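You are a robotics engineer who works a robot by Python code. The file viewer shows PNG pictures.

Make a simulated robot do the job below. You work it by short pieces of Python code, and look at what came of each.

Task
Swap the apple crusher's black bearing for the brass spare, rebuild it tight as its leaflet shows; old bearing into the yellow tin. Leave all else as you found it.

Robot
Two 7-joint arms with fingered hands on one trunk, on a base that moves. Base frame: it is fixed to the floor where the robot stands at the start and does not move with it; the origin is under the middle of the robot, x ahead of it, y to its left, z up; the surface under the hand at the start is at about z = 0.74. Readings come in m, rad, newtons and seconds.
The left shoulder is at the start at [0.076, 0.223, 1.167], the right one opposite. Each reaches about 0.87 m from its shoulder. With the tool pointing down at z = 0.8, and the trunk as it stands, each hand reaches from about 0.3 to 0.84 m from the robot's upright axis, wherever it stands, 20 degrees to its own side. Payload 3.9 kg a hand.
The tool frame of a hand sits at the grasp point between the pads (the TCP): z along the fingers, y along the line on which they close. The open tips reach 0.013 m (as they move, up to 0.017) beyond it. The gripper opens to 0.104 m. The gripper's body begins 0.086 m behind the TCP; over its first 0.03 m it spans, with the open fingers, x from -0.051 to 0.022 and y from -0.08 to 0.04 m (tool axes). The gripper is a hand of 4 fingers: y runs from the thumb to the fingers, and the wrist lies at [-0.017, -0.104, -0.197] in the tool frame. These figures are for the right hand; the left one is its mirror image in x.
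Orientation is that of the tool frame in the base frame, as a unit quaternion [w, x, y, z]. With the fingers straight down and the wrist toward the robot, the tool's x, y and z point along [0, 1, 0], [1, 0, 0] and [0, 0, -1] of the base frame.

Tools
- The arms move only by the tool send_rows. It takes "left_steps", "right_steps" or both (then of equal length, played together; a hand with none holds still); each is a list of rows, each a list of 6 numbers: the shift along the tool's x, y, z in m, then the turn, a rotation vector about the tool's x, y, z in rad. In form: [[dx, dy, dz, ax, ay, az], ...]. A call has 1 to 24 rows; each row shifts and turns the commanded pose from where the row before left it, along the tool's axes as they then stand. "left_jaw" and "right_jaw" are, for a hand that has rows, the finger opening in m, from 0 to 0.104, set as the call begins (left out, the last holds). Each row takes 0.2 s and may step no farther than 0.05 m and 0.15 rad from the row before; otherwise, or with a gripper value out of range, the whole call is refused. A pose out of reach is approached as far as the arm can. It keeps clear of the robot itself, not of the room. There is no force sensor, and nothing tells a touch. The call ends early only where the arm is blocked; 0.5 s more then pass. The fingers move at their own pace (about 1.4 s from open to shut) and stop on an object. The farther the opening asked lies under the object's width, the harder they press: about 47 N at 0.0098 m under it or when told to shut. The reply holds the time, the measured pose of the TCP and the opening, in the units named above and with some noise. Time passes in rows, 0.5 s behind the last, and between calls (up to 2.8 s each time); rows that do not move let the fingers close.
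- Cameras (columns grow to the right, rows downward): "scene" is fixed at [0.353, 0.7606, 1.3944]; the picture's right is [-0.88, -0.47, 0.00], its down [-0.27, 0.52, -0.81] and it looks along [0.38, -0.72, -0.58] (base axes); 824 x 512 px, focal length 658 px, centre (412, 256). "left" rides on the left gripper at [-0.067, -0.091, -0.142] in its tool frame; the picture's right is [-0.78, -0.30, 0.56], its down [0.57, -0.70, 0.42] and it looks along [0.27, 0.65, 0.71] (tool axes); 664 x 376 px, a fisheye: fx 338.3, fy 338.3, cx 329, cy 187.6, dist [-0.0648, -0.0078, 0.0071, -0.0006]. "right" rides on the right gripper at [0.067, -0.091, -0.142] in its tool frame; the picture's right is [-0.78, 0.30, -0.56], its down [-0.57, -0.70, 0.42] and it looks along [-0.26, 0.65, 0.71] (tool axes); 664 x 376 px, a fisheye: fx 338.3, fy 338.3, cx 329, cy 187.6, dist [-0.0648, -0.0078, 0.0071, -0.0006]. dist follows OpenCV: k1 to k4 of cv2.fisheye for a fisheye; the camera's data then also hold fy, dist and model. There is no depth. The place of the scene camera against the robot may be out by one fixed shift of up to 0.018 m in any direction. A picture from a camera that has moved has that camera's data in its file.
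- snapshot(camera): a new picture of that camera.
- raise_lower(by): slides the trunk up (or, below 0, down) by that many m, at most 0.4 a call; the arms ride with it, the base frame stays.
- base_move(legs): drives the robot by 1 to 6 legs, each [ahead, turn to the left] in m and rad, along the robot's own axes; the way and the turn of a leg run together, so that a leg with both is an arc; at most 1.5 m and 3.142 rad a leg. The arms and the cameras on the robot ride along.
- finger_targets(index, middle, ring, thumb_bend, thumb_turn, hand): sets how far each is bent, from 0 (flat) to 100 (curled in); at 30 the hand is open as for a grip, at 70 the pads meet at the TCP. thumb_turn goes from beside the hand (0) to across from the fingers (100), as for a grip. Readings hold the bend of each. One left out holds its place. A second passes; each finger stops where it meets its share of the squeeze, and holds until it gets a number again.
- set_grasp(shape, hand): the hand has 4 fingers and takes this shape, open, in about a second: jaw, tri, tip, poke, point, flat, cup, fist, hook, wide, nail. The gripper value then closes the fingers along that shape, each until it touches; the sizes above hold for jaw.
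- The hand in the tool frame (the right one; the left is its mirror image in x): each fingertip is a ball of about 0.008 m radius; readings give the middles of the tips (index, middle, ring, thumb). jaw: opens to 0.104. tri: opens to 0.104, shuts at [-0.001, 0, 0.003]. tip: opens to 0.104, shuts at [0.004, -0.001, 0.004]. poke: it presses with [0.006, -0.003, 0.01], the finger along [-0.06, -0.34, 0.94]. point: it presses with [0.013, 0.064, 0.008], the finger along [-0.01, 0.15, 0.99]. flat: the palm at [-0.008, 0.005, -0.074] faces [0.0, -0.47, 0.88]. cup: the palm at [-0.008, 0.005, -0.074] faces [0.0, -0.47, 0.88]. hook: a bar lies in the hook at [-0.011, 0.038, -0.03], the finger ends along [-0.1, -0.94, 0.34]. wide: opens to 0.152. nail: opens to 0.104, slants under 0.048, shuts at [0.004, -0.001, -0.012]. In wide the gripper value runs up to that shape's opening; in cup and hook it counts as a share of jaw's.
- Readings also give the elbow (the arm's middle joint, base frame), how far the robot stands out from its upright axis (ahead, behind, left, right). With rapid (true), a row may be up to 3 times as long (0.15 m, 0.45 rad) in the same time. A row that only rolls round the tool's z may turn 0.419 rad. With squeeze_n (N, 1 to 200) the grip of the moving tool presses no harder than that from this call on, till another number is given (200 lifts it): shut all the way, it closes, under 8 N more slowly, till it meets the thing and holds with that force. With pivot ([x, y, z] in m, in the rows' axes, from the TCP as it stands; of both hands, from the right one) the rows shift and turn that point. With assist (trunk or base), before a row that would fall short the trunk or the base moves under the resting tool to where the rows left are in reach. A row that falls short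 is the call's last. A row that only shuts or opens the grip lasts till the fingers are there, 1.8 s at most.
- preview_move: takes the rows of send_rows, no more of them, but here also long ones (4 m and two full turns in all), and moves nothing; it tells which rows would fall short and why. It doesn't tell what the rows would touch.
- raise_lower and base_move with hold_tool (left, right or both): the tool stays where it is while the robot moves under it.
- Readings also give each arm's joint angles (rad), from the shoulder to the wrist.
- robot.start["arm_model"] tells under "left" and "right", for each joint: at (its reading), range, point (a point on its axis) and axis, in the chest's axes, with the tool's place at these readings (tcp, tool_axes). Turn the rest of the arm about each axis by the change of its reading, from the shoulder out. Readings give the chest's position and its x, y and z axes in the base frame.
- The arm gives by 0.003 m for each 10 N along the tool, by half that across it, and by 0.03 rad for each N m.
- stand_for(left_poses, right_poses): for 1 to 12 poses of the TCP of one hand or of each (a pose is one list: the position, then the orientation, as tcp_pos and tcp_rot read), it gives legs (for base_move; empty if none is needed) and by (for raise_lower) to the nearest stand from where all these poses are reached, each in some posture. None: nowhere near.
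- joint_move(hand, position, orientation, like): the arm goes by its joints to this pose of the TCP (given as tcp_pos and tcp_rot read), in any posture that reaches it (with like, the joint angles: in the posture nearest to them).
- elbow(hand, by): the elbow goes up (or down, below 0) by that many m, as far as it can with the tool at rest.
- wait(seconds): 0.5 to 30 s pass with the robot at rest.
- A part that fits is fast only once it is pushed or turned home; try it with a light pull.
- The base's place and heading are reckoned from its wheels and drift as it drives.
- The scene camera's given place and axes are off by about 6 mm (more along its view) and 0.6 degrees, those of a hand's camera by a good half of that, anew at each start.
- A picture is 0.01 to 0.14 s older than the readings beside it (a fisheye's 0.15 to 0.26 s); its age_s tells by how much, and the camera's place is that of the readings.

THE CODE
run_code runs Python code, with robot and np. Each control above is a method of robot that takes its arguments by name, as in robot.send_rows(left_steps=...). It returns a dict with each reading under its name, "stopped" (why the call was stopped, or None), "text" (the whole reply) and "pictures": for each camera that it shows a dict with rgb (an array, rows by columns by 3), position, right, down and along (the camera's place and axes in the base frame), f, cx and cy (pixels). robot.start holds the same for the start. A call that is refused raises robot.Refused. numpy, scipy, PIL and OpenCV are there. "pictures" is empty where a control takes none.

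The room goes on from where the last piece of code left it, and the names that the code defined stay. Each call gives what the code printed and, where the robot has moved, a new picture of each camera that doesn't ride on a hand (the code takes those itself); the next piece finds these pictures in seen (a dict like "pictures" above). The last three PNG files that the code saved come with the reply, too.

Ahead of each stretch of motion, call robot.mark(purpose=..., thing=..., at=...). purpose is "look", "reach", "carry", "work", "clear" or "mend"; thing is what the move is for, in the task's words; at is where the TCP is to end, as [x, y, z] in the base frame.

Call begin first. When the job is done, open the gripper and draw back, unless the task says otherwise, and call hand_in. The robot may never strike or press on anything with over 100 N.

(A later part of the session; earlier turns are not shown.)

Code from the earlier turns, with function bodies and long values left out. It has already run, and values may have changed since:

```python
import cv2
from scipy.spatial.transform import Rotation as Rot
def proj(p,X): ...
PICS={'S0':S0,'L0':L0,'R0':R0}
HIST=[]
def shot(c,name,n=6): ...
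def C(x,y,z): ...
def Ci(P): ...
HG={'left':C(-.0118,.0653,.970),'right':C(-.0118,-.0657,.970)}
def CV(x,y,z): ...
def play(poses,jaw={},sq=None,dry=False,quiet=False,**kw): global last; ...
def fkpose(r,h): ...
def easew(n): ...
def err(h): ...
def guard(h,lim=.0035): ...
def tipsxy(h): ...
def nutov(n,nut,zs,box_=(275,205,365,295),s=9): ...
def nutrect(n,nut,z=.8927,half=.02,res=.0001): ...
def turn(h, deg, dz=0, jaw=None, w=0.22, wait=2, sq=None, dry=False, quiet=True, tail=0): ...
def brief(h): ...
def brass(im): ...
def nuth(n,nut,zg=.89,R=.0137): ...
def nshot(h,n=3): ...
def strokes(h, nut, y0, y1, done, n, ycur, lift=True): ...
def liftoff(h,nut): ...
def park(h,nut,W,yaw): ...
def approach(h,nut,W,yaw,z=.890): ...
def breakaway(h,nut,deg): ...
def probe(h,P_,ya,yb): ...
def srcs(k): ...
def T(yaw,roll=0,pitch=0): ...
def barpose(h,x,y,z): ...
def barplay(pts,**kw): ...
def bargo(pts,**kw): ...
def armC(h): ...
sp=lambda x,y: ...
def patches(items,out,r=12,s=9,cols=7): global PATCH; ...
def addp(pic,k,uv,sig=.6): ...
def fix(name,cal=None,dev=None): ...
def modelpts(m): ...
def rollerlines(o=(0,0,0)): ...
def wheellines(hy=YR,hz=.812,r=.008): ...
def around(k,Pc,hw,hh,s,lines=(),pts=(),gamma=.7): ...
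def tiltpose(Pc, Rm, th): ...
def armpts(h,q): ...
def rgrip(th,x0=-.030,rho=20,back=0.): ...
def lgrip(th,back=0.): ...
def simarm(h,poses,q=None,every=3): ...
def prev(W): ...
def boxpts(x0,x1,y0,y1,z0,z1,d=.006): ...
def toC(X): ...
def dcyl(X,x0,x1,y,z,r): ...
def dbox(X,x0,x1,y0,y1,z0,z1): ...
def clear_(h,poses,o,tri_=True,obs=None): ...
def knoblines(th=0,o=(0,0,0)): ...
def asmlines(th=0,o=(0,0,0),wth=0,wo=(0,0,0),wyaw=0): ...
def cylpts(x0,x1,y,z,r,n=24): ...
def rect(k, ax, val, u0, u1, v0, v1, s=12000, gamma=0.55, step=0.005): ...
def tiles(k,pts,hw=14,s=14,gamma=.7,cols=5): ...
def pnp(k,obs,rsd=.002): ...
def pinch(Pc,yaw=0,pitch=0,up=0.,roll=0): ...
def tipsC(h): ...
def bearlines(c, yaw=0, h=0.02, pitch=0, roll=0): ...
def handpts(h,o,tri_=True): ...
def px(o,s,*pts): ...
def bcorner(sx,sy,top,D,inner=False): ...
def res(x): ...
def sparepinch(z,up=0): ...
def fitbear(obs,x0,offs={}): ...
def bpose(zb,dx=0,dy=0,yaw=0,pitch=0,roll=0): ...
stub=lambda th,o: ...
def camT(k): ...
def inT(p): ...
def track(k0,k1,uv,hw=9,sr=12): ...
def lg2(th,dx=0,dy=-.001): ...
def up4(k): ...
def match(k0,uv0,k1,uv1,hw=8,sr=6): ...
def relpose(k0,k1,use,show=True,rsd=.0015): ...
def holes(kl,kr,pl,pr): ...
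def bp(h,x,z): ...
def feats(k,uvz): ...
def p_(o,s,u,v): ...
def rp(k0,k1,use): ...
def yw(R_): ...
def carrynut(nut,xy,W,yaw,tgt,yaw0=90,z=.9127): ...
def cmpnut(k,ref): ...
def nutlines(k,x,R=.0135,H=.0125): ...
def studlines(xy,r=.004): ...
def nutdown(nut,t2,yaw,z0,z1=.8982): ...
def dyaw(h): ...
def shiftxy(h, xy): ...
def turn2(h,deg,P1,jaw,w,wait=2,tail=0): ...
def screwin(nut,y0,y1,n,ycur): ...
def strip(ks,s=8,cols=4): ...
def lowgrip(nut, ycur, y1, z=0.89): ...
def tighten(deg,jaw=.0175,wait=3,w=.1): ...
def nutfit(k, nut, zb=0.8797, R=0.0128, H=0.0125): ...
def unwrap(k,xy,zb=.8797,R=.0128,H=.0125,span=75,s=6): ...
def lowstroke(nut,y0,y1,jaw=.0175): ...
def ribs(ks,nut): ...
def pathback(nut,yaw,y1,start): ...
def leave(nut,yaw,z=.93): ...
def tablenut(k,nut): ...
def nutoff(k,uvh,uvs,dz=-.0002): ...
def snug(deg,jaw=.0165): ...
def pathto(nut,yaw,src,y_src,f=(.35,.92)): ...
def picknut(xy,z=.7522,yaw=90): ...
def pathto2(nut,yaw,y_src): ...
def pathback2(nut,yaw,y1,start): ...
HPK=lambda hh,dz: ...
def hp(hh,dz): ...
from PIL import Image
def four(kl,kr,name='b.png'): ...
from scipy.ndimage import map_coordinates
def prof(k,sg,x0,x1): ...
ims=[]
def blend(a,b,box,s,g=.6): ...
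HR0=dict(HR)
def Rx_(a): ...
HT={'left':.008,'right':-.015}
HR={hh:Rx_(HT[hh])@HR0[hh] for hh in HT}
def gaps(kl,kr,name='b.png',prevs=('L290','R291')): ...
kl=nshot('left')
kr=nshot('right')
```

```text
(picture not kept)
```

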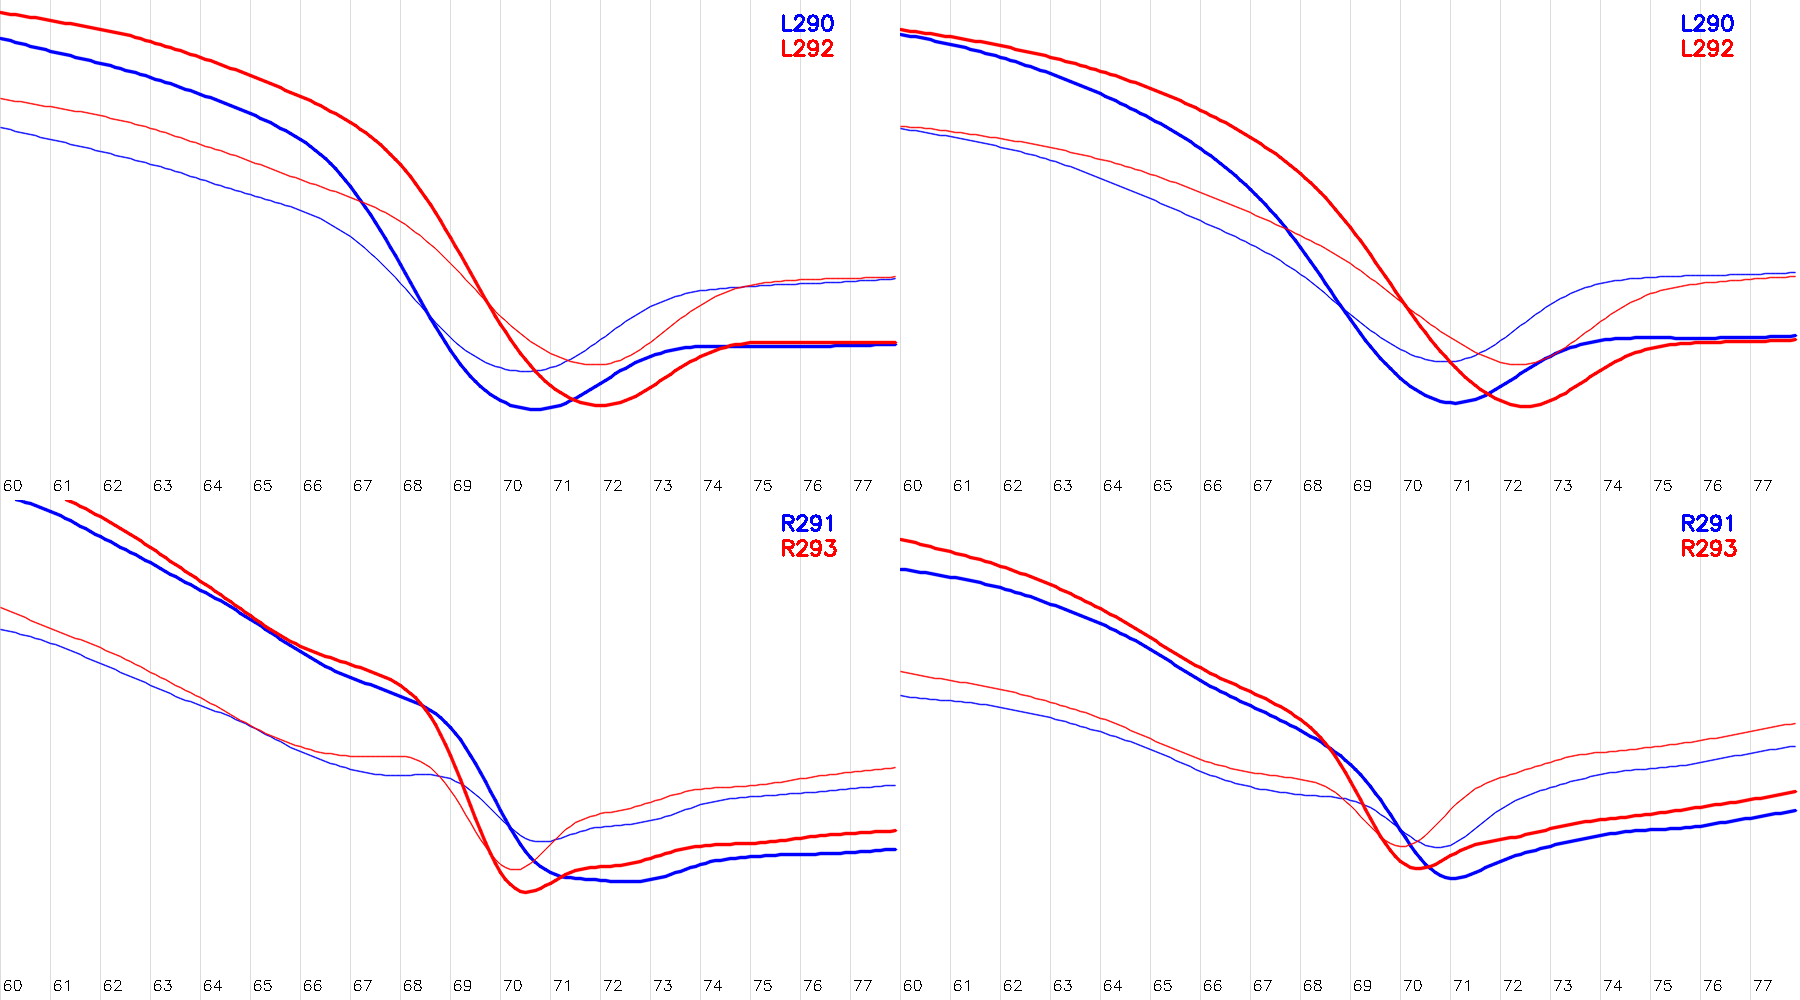

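```python
shot('scene','S292',8)
print([k for k in PICS if k[0]=='S'])
ims=[around(k,C(0,.07,.87),50,36,9,(),gamma=.7) for k in ('S292','S5','S4','S10')]
Image.fromarray(np.vstack([np.hstack(ims[:2]),np.hstack(ims[2:])])).save('a.png')
print(Ci(fix('S292')['position']))
```

```text
['S0', 'S1', 'S3', 'S4', 'S5', 'S6', 'S7', 'S8', 'S9', 'S10', 'S18', 'S24', 'S100', 'S200', 'S121', 'S122', 'S123', 'S125', 'S127', 'S129', 'S131', 'S137', 'S145', 'S147', 'S151', 'S153', 'S155', 'S157', 'S159', 'S161', 'S163', 'S165', 'S167', 'S169', 'S171', 'S173', 'S292']
[-0.4666  0.7479  1.4012]
at 1089 s; pictures: a.png
```

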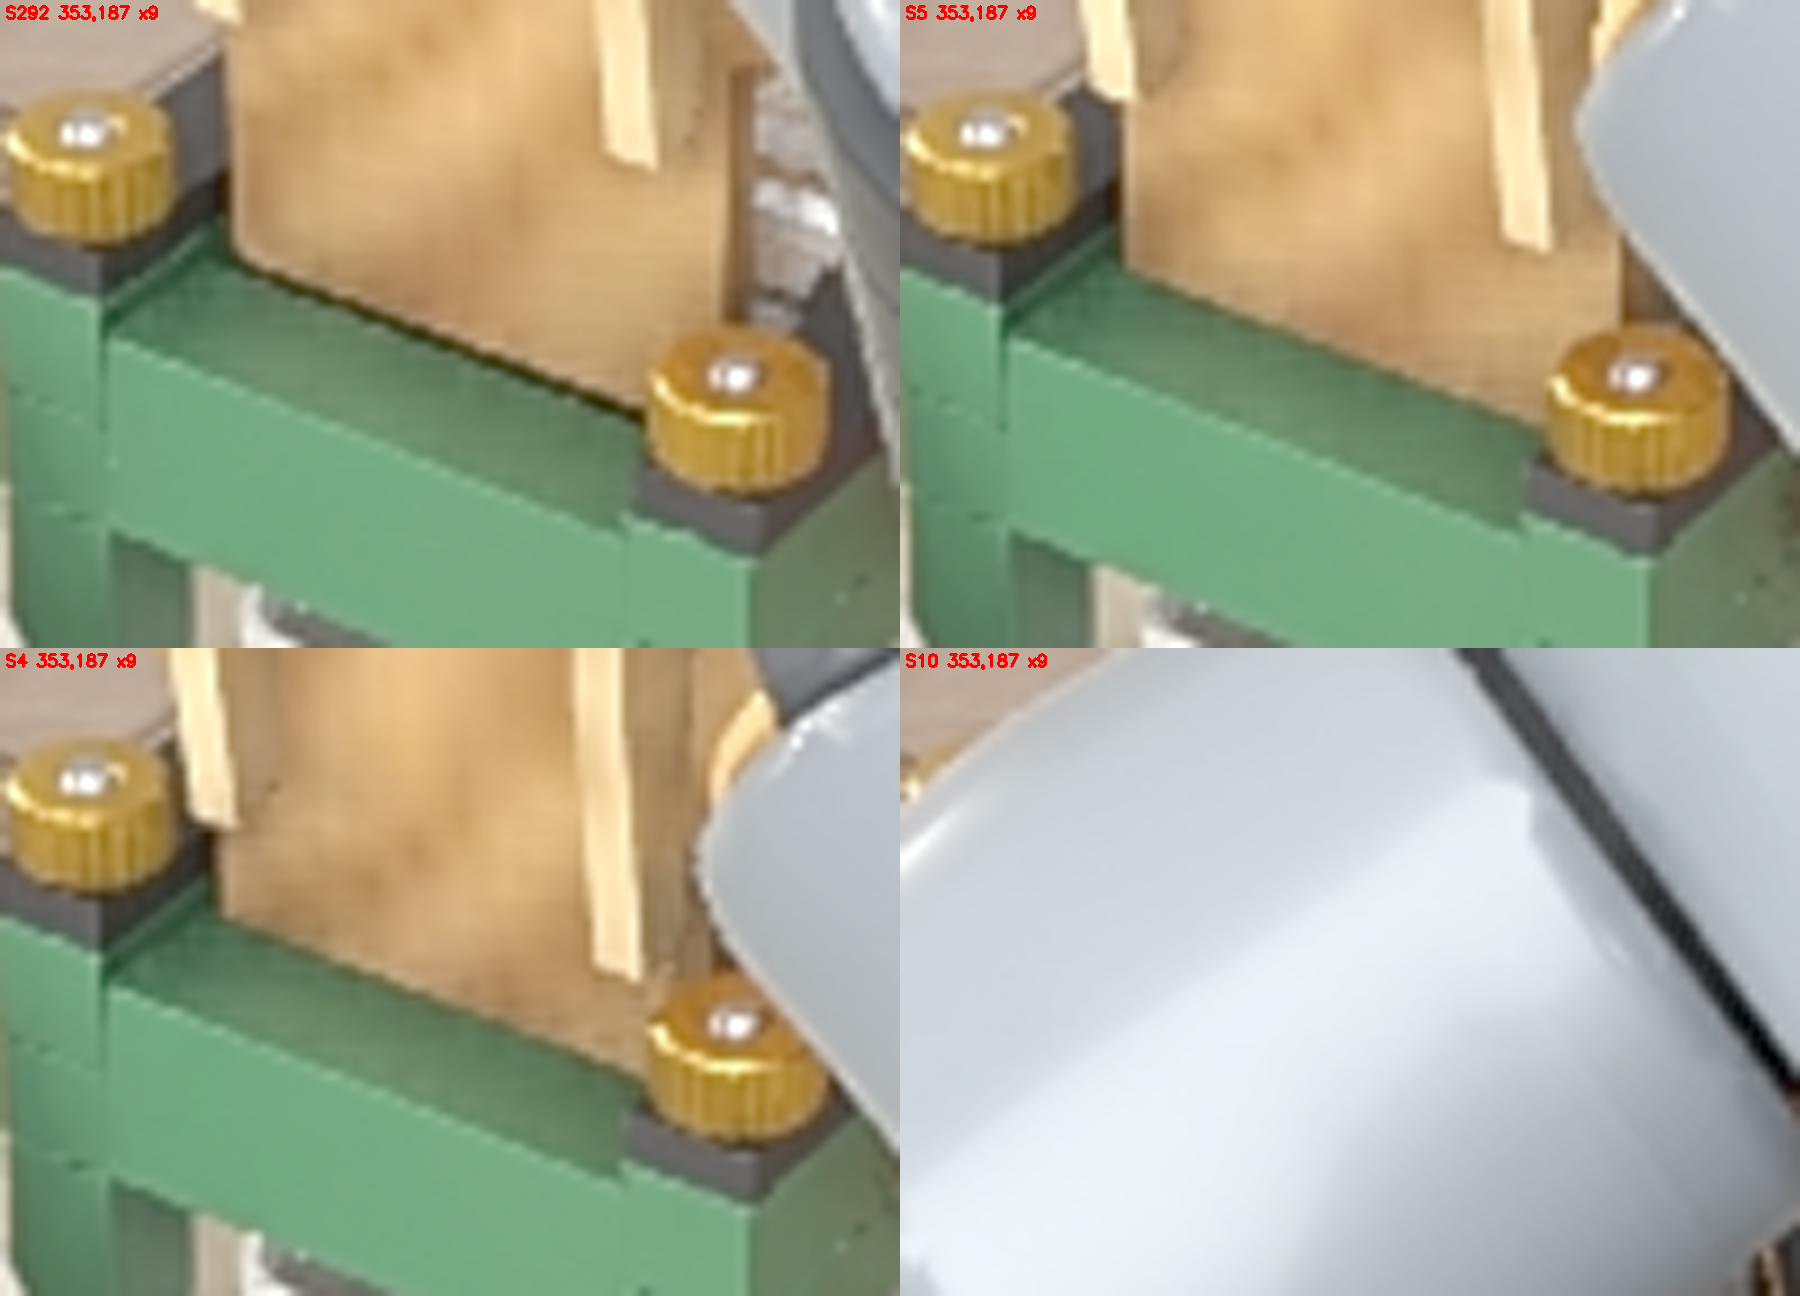

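```python
def prof2(k,sg,x0,x1,y0=.05,y1=.09):
    c=fix(k); ys=np.arange(y0,y1,0.0002); xs=np.linspace(x0,x1,40)
    P=np.array([C(x,sg*y,.865) for y in ys for x in xs]); uv=proj(c,P)
    im=c['rgb'].astype(float)
    v=np.stack([map_coordinates(im[:,:,i],[uv[:,1],uv[:,0]],order=3) for i in range(3)],1).reshape(len(ys),len(xs),3).mean(1)
    return ys,v
r_=[]
for (x0,x1) in ((-.025,-.005),(.015,.04)):
    im=np.full((700,1000,3),255,np.uint8)
    for y in range(50,90,2):
        cv2.line(im,((y-50)*25,0),((y-50)*25,700),(220,220,220),1); cv2.putText(im,str(y),((y-50)*25+2,690),0,.5,(0,0,0),1)
    for n_,(k,col) in enumerate(zip(['S5','S292'],[(0,0,255),(255,0,0)])):
        ys,v=prof2(k,1,x0,x1)
        for ch,th in((0,2),(1,1)):
            cv2.polylines(im,[np.c_[(ys*1000-50)*25,670-v[:,ch]*3].astype(np.int32)],False,col,th,cv2.LINE_AA)
        cv2.putText(im,k,(780,30+25*n_),0,.7,col,2)
    r_.append(im)
Image.fromarray(np.hstack(r_)).save('a.png')
Image.fromarray(blend('R291','R293',(170,50,450,360),6)).save('b.png')
Image.fromarray(blend('L290','L292',(205,50,485,360),6)).save('c.png')
```

```text
at 1089 s; pictures: a.png, b.png, c.png
```

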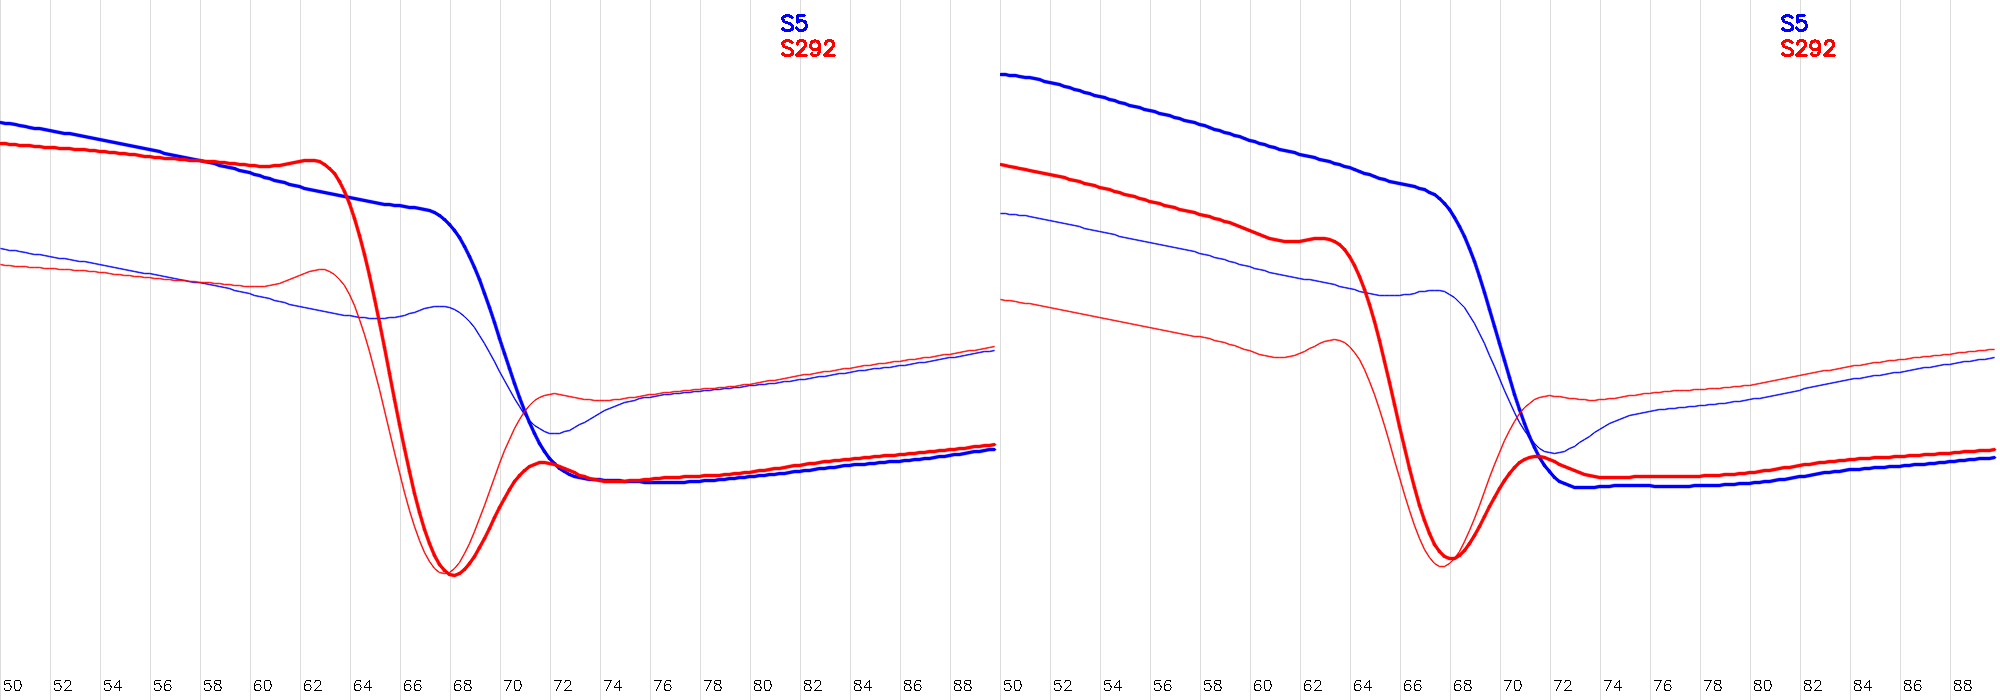

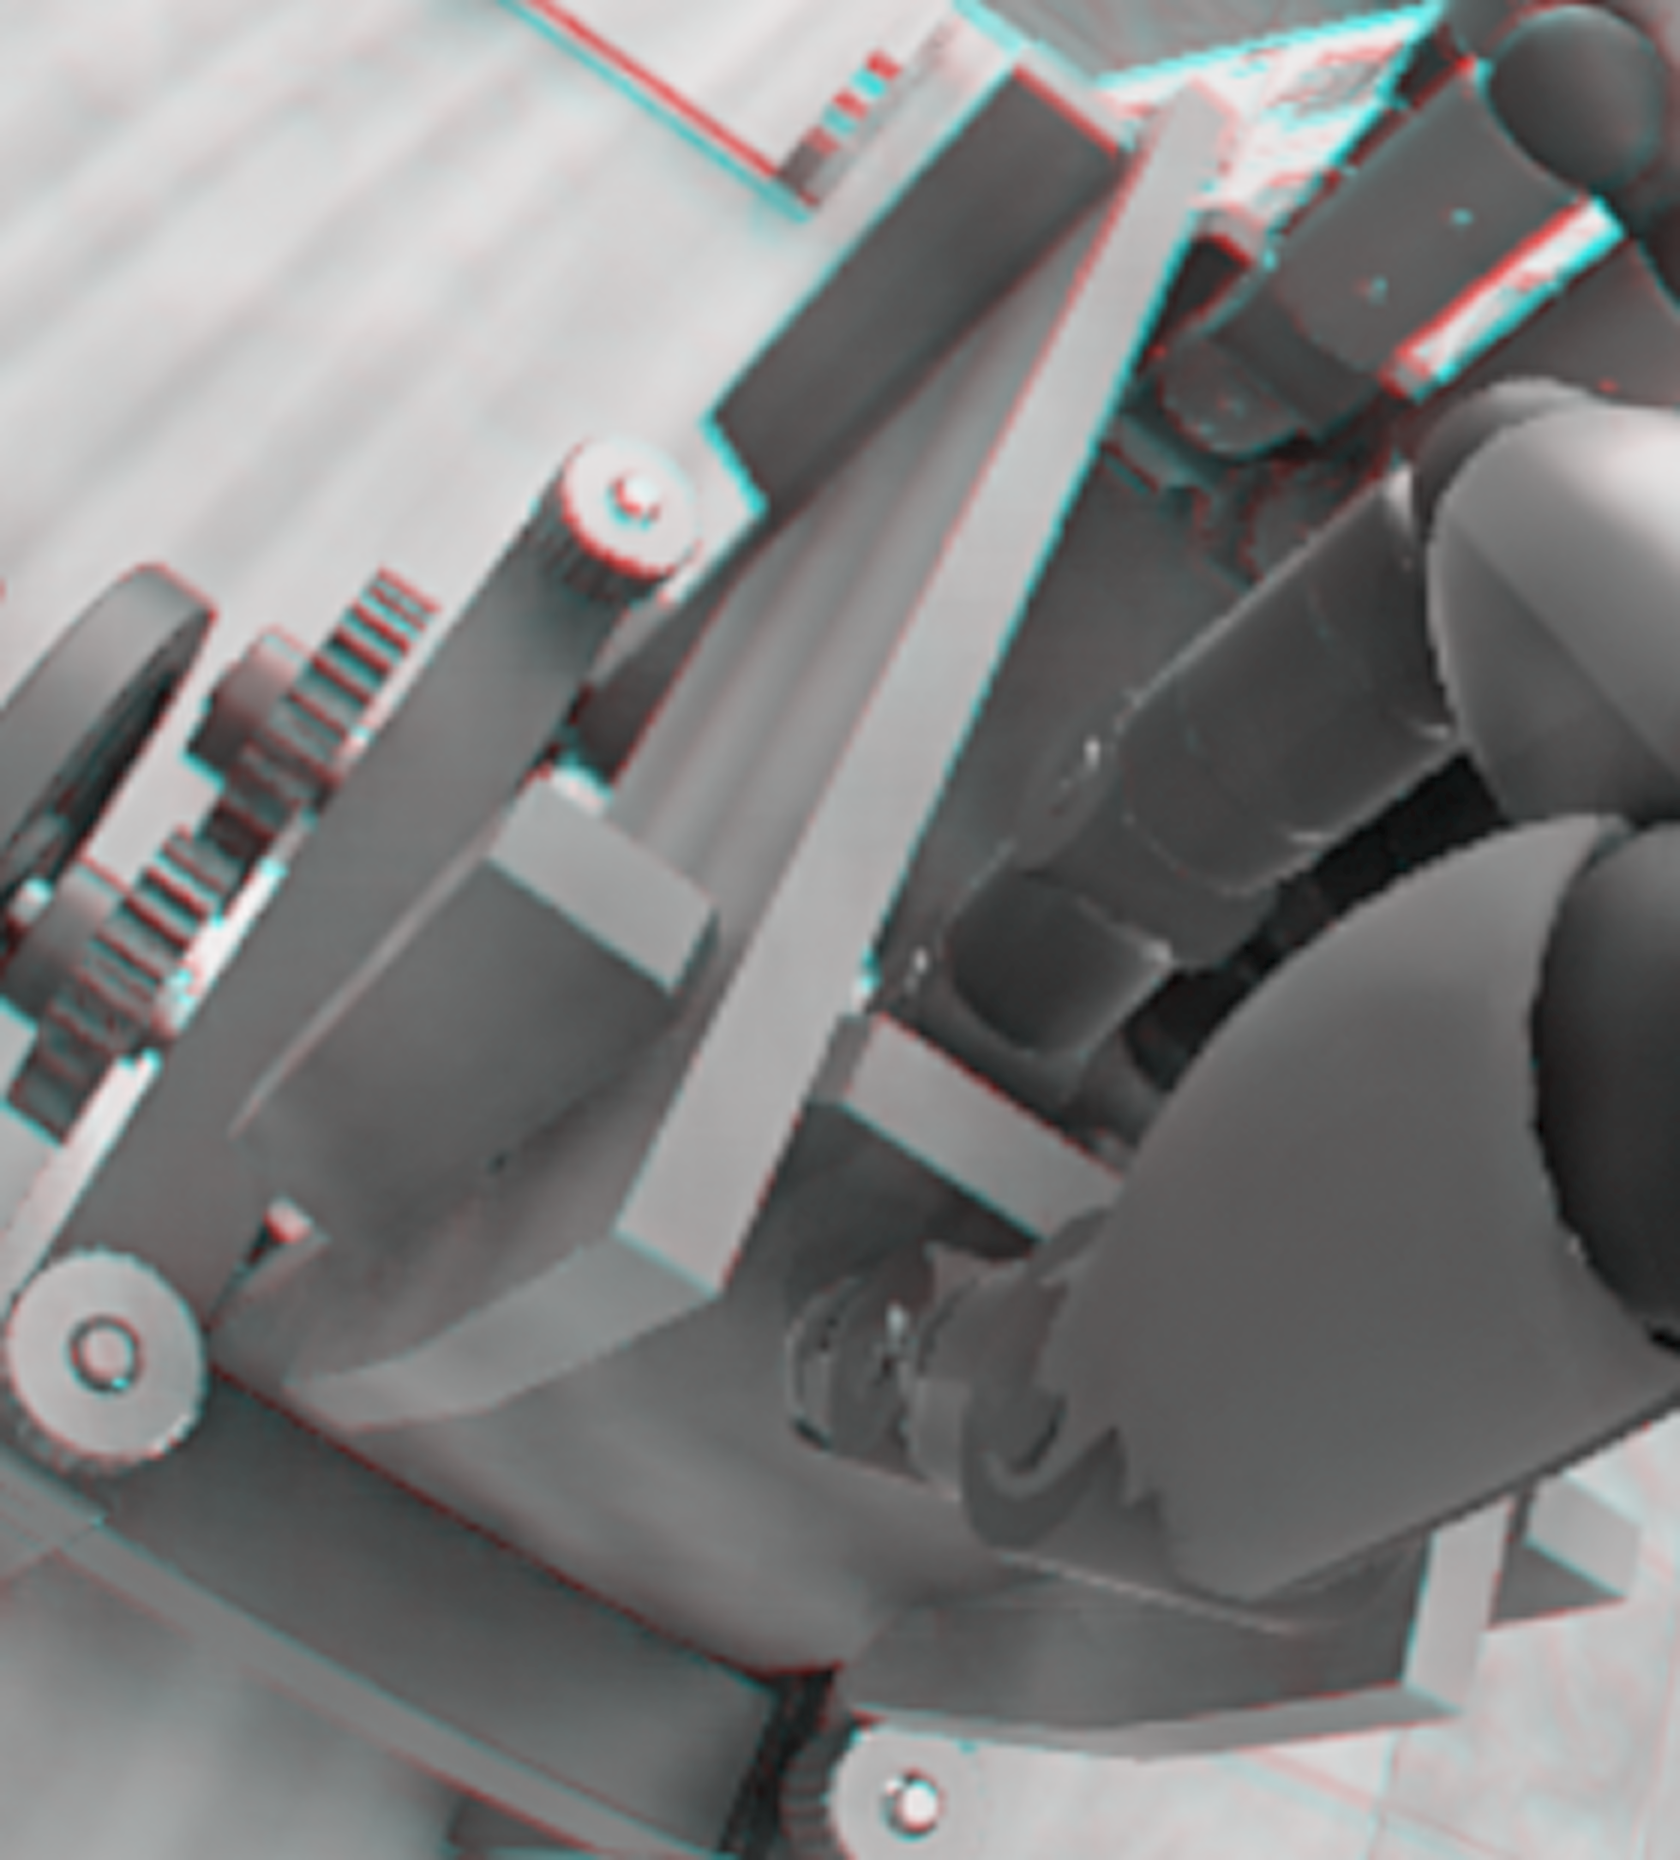

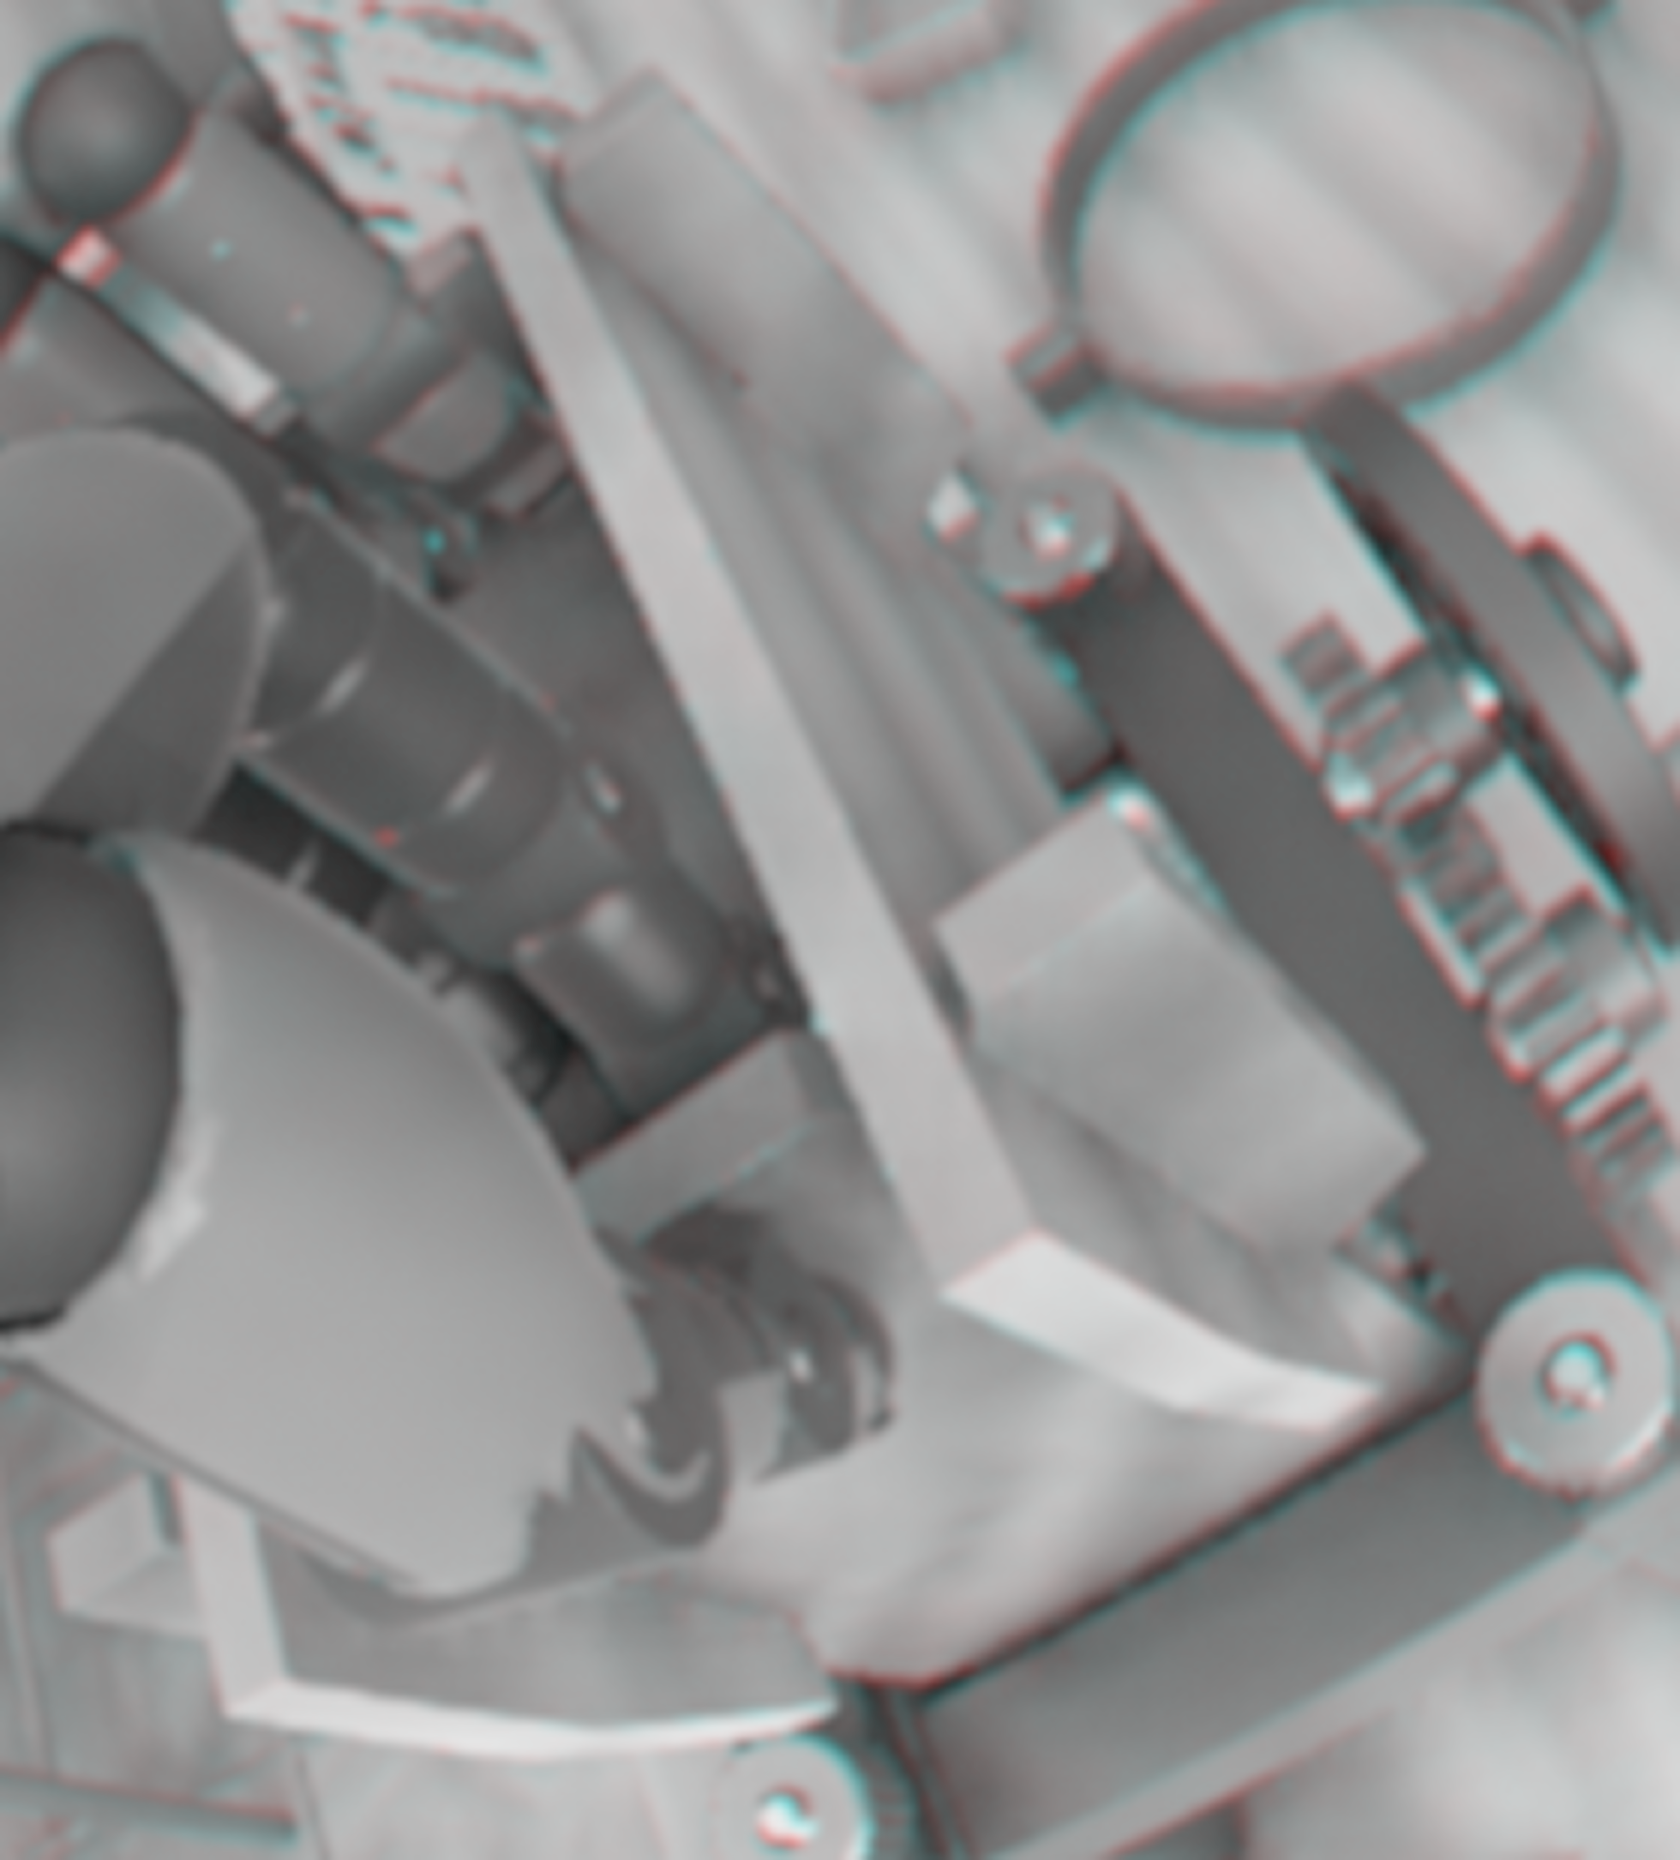

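```python
play({hh:[hp(hh,d) for d in (0.031,0.031,0.031)] for hh in ('left','right')})
def scenegap(k,name='c.png',ref='S292'):
    r_=[]
    for (x0,x1) in ((-.025,-.005),(.015,.04)):
        im=np.full((600,1000,3),255,np.uint8)
        for y in range(50,90,2):
            cv2.line(im,((y-50)*25,0),((y-50)*25,600),(220,220,220),1); cv2.putText(im,str(y),((y-50)*25+2,590),0,.5,(0,0,0),1)
        for n_,(kk,col) in enumerate(zip([ref,k],[(0,0,255),(255,0,0)])):
            ys,v=prof2(kk,1,x0,x1)
            for ch,th in((0,2),(1,1)):
                cv2.polylines(im,[np.c_[(ys*1000-50)*25,570-v[:,ch]*2.6].astype(np.int32)],False,col,th,cv2.LINE_AA)
            cv2.putText(im,kk,(780,30+25*n_),0,.7,col,2)
        r_.append(im)
    Image.fromarray(np.hstack(r_)).save(name)
kl=nshot('left'); kr=nshot('right'); print(kl,kr); shot('scene','S294',6); four(kl,kr,'a.png'); gaps(kl,kr,prevs=('L292','R293')); scenegap('S294')
```

```text
left t 1089.3 C [-0.0124  0.0654  1.001 ] err [ 0.4 -1.2  0. ] fk [-0.2 -1.4 -0.7] deg [-0.   -0.09 -0.38] [-0.13 -0.06 -0.24] open 0.0026 [71.0, 70.0, 70.0, 65.0, 100.0] q [1.14, 0.744, -0.834, 1.538, 1.756, -1.354, -0.759] cz 1.1925
right t 1089.3 C [-0.0128 -0.0668  1.001 ] err [ 0.9  0.  -0.3] fk [ 0.3  1.1 -0.1] deg [0.06 0.07 0.08] [0.09 0.09 0.15] open 0.0019 [70.0, 69.0, 69.0, 68.0, 100.0] q [1.25, 1.089, -1.093, 1.74, 1.946, -1.091, -0.656] cz 1.1925
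L294 R295
at 1089 s; pictures: scene, a.png, b.png, c.png
```

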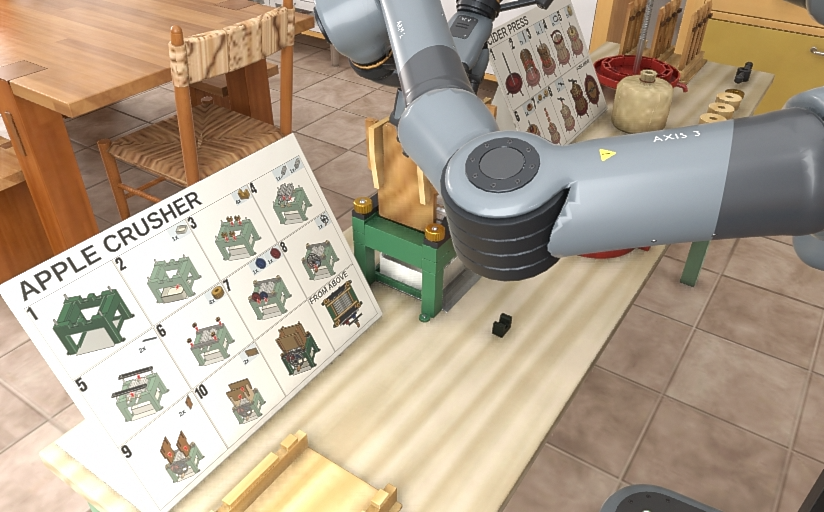

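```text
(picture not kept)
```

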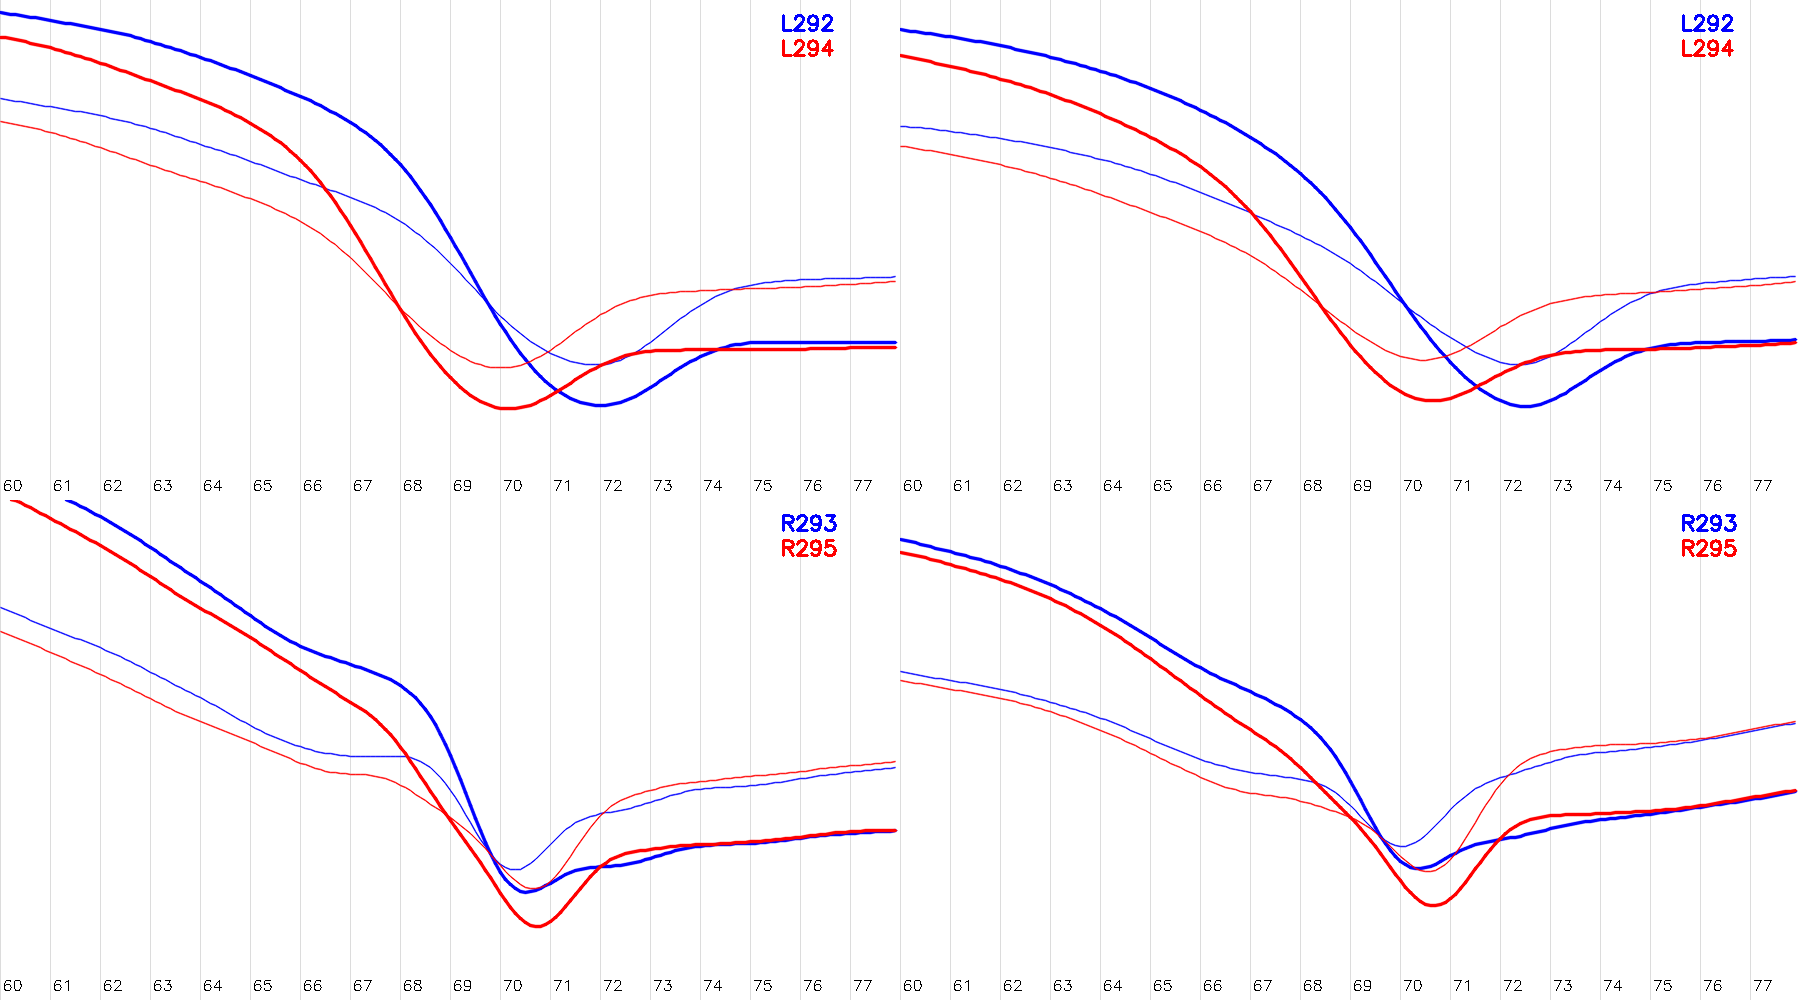

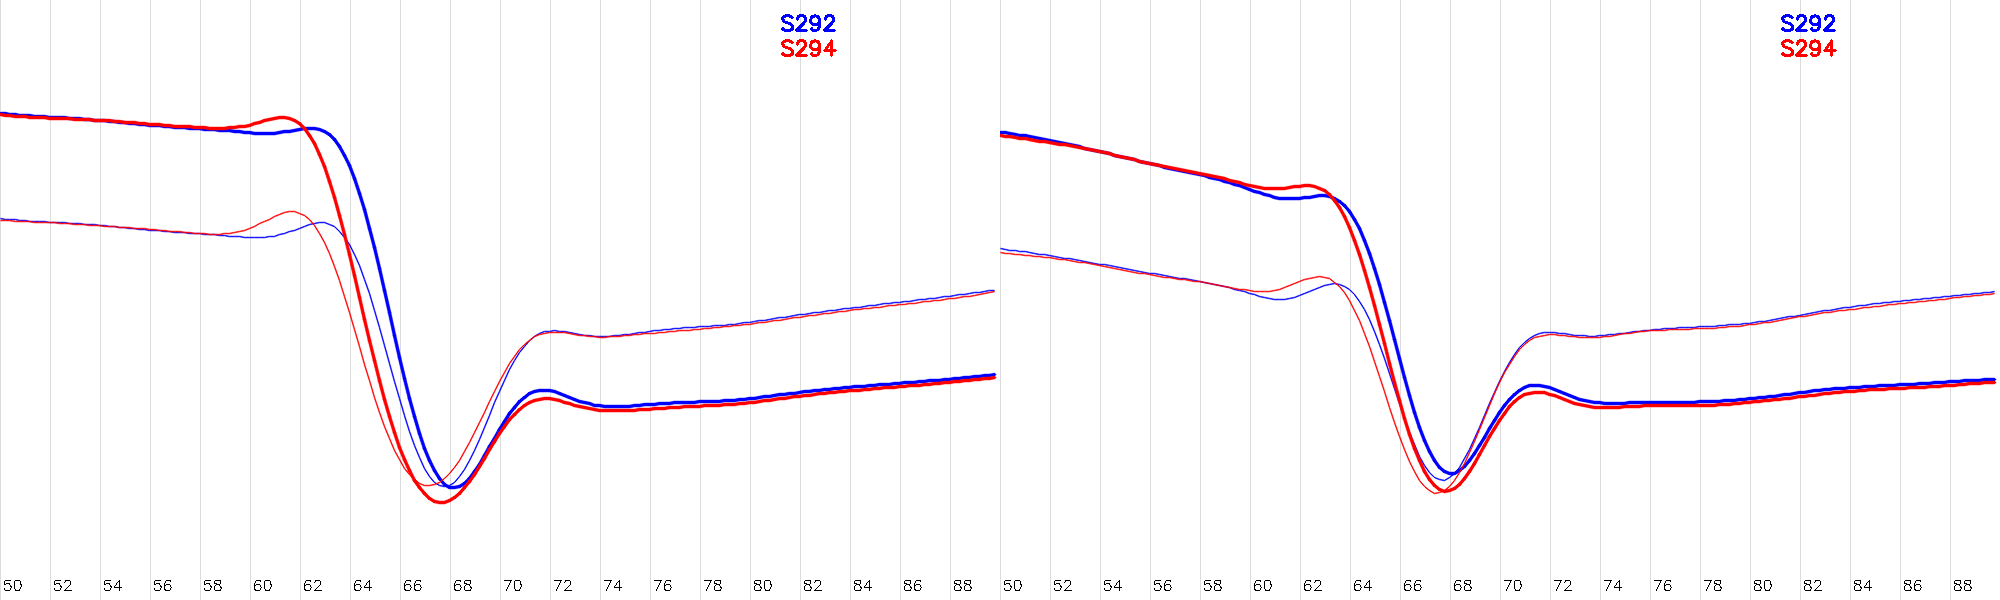

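```python
def hq(yl,dl,yr,dr):
    return {'left':(HG['left']+CV(-.0002,yl,dl),HR['left']),'right':(HG['right']+CV(-.0006,yr,dr),HR['right'])}
def hplay(seq,quiet=False):
    ps=[hq(*s) for s in seq]; play({hh:[p[hh] for p in ps] for hh in ('left','right')},quiet=quiet)
def hlook(prevs,sref):
    kl=nshot('left'); kr=nshot('right'); ks='S'+kl[1:]; shot('scene',ks,6); print(kl,kr,ks); four(kl,kr,'a.png'); gaps(kl,kr,prevs=prevs); scenegap(ks,ref=sref)
robot.mark(purpose='work',thing='hopper',at=list(map(float,hp('right',0.0)[0])))
hplay([(-.0015,.030,-.0027,.0285),(-.0028,.029,-.004,.0257),(-.0028,.029,-.004,.0257),(-.0028,.029,-.004,.0257)])
hlook(('L294','R295'),'S294')
```

```text
left t 1090.2 C [-0.0124  0.0628  0.999 ] err [ 0.6 -0.3 -0.4] fk [ 0.3 -1.4  0.3] deg [ 0.1  -0.21 -0.38] [-0.13 -0.15 -0.24] open 0.0026 [71.0, 70.0, 70.0, 65.0, 100.0] q [1.141, 0.738, -0.836, 1.536, 1.751, -1.351, -0.757] cz 1.1923
right t 1090.2 C [-0.0128 -0.0694  0.9957] err [-0.1  2.1  2.6] fk [0.4 1.4 2.3] deg [ 0.16 -0.28  0.19] [ 0.15 -0.13  0.18] open 0.0019 [70.0, 70.0, 69.0, 68.0, 100.0] q [1.241, 1.094, -1.091, 1.744, 1.943, -1.086, -0.663] cz 1.1923
L296 R297 S296
at 1090 s; pictures: scene, a.png, b.png, c.png
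```

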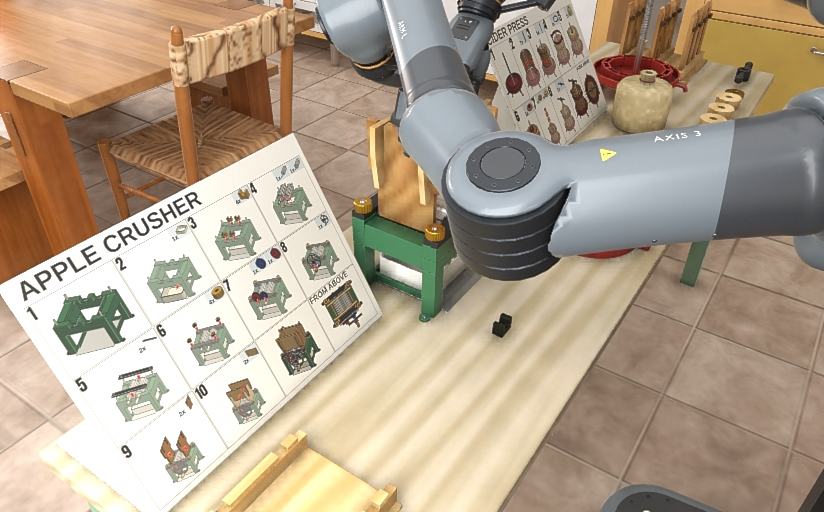

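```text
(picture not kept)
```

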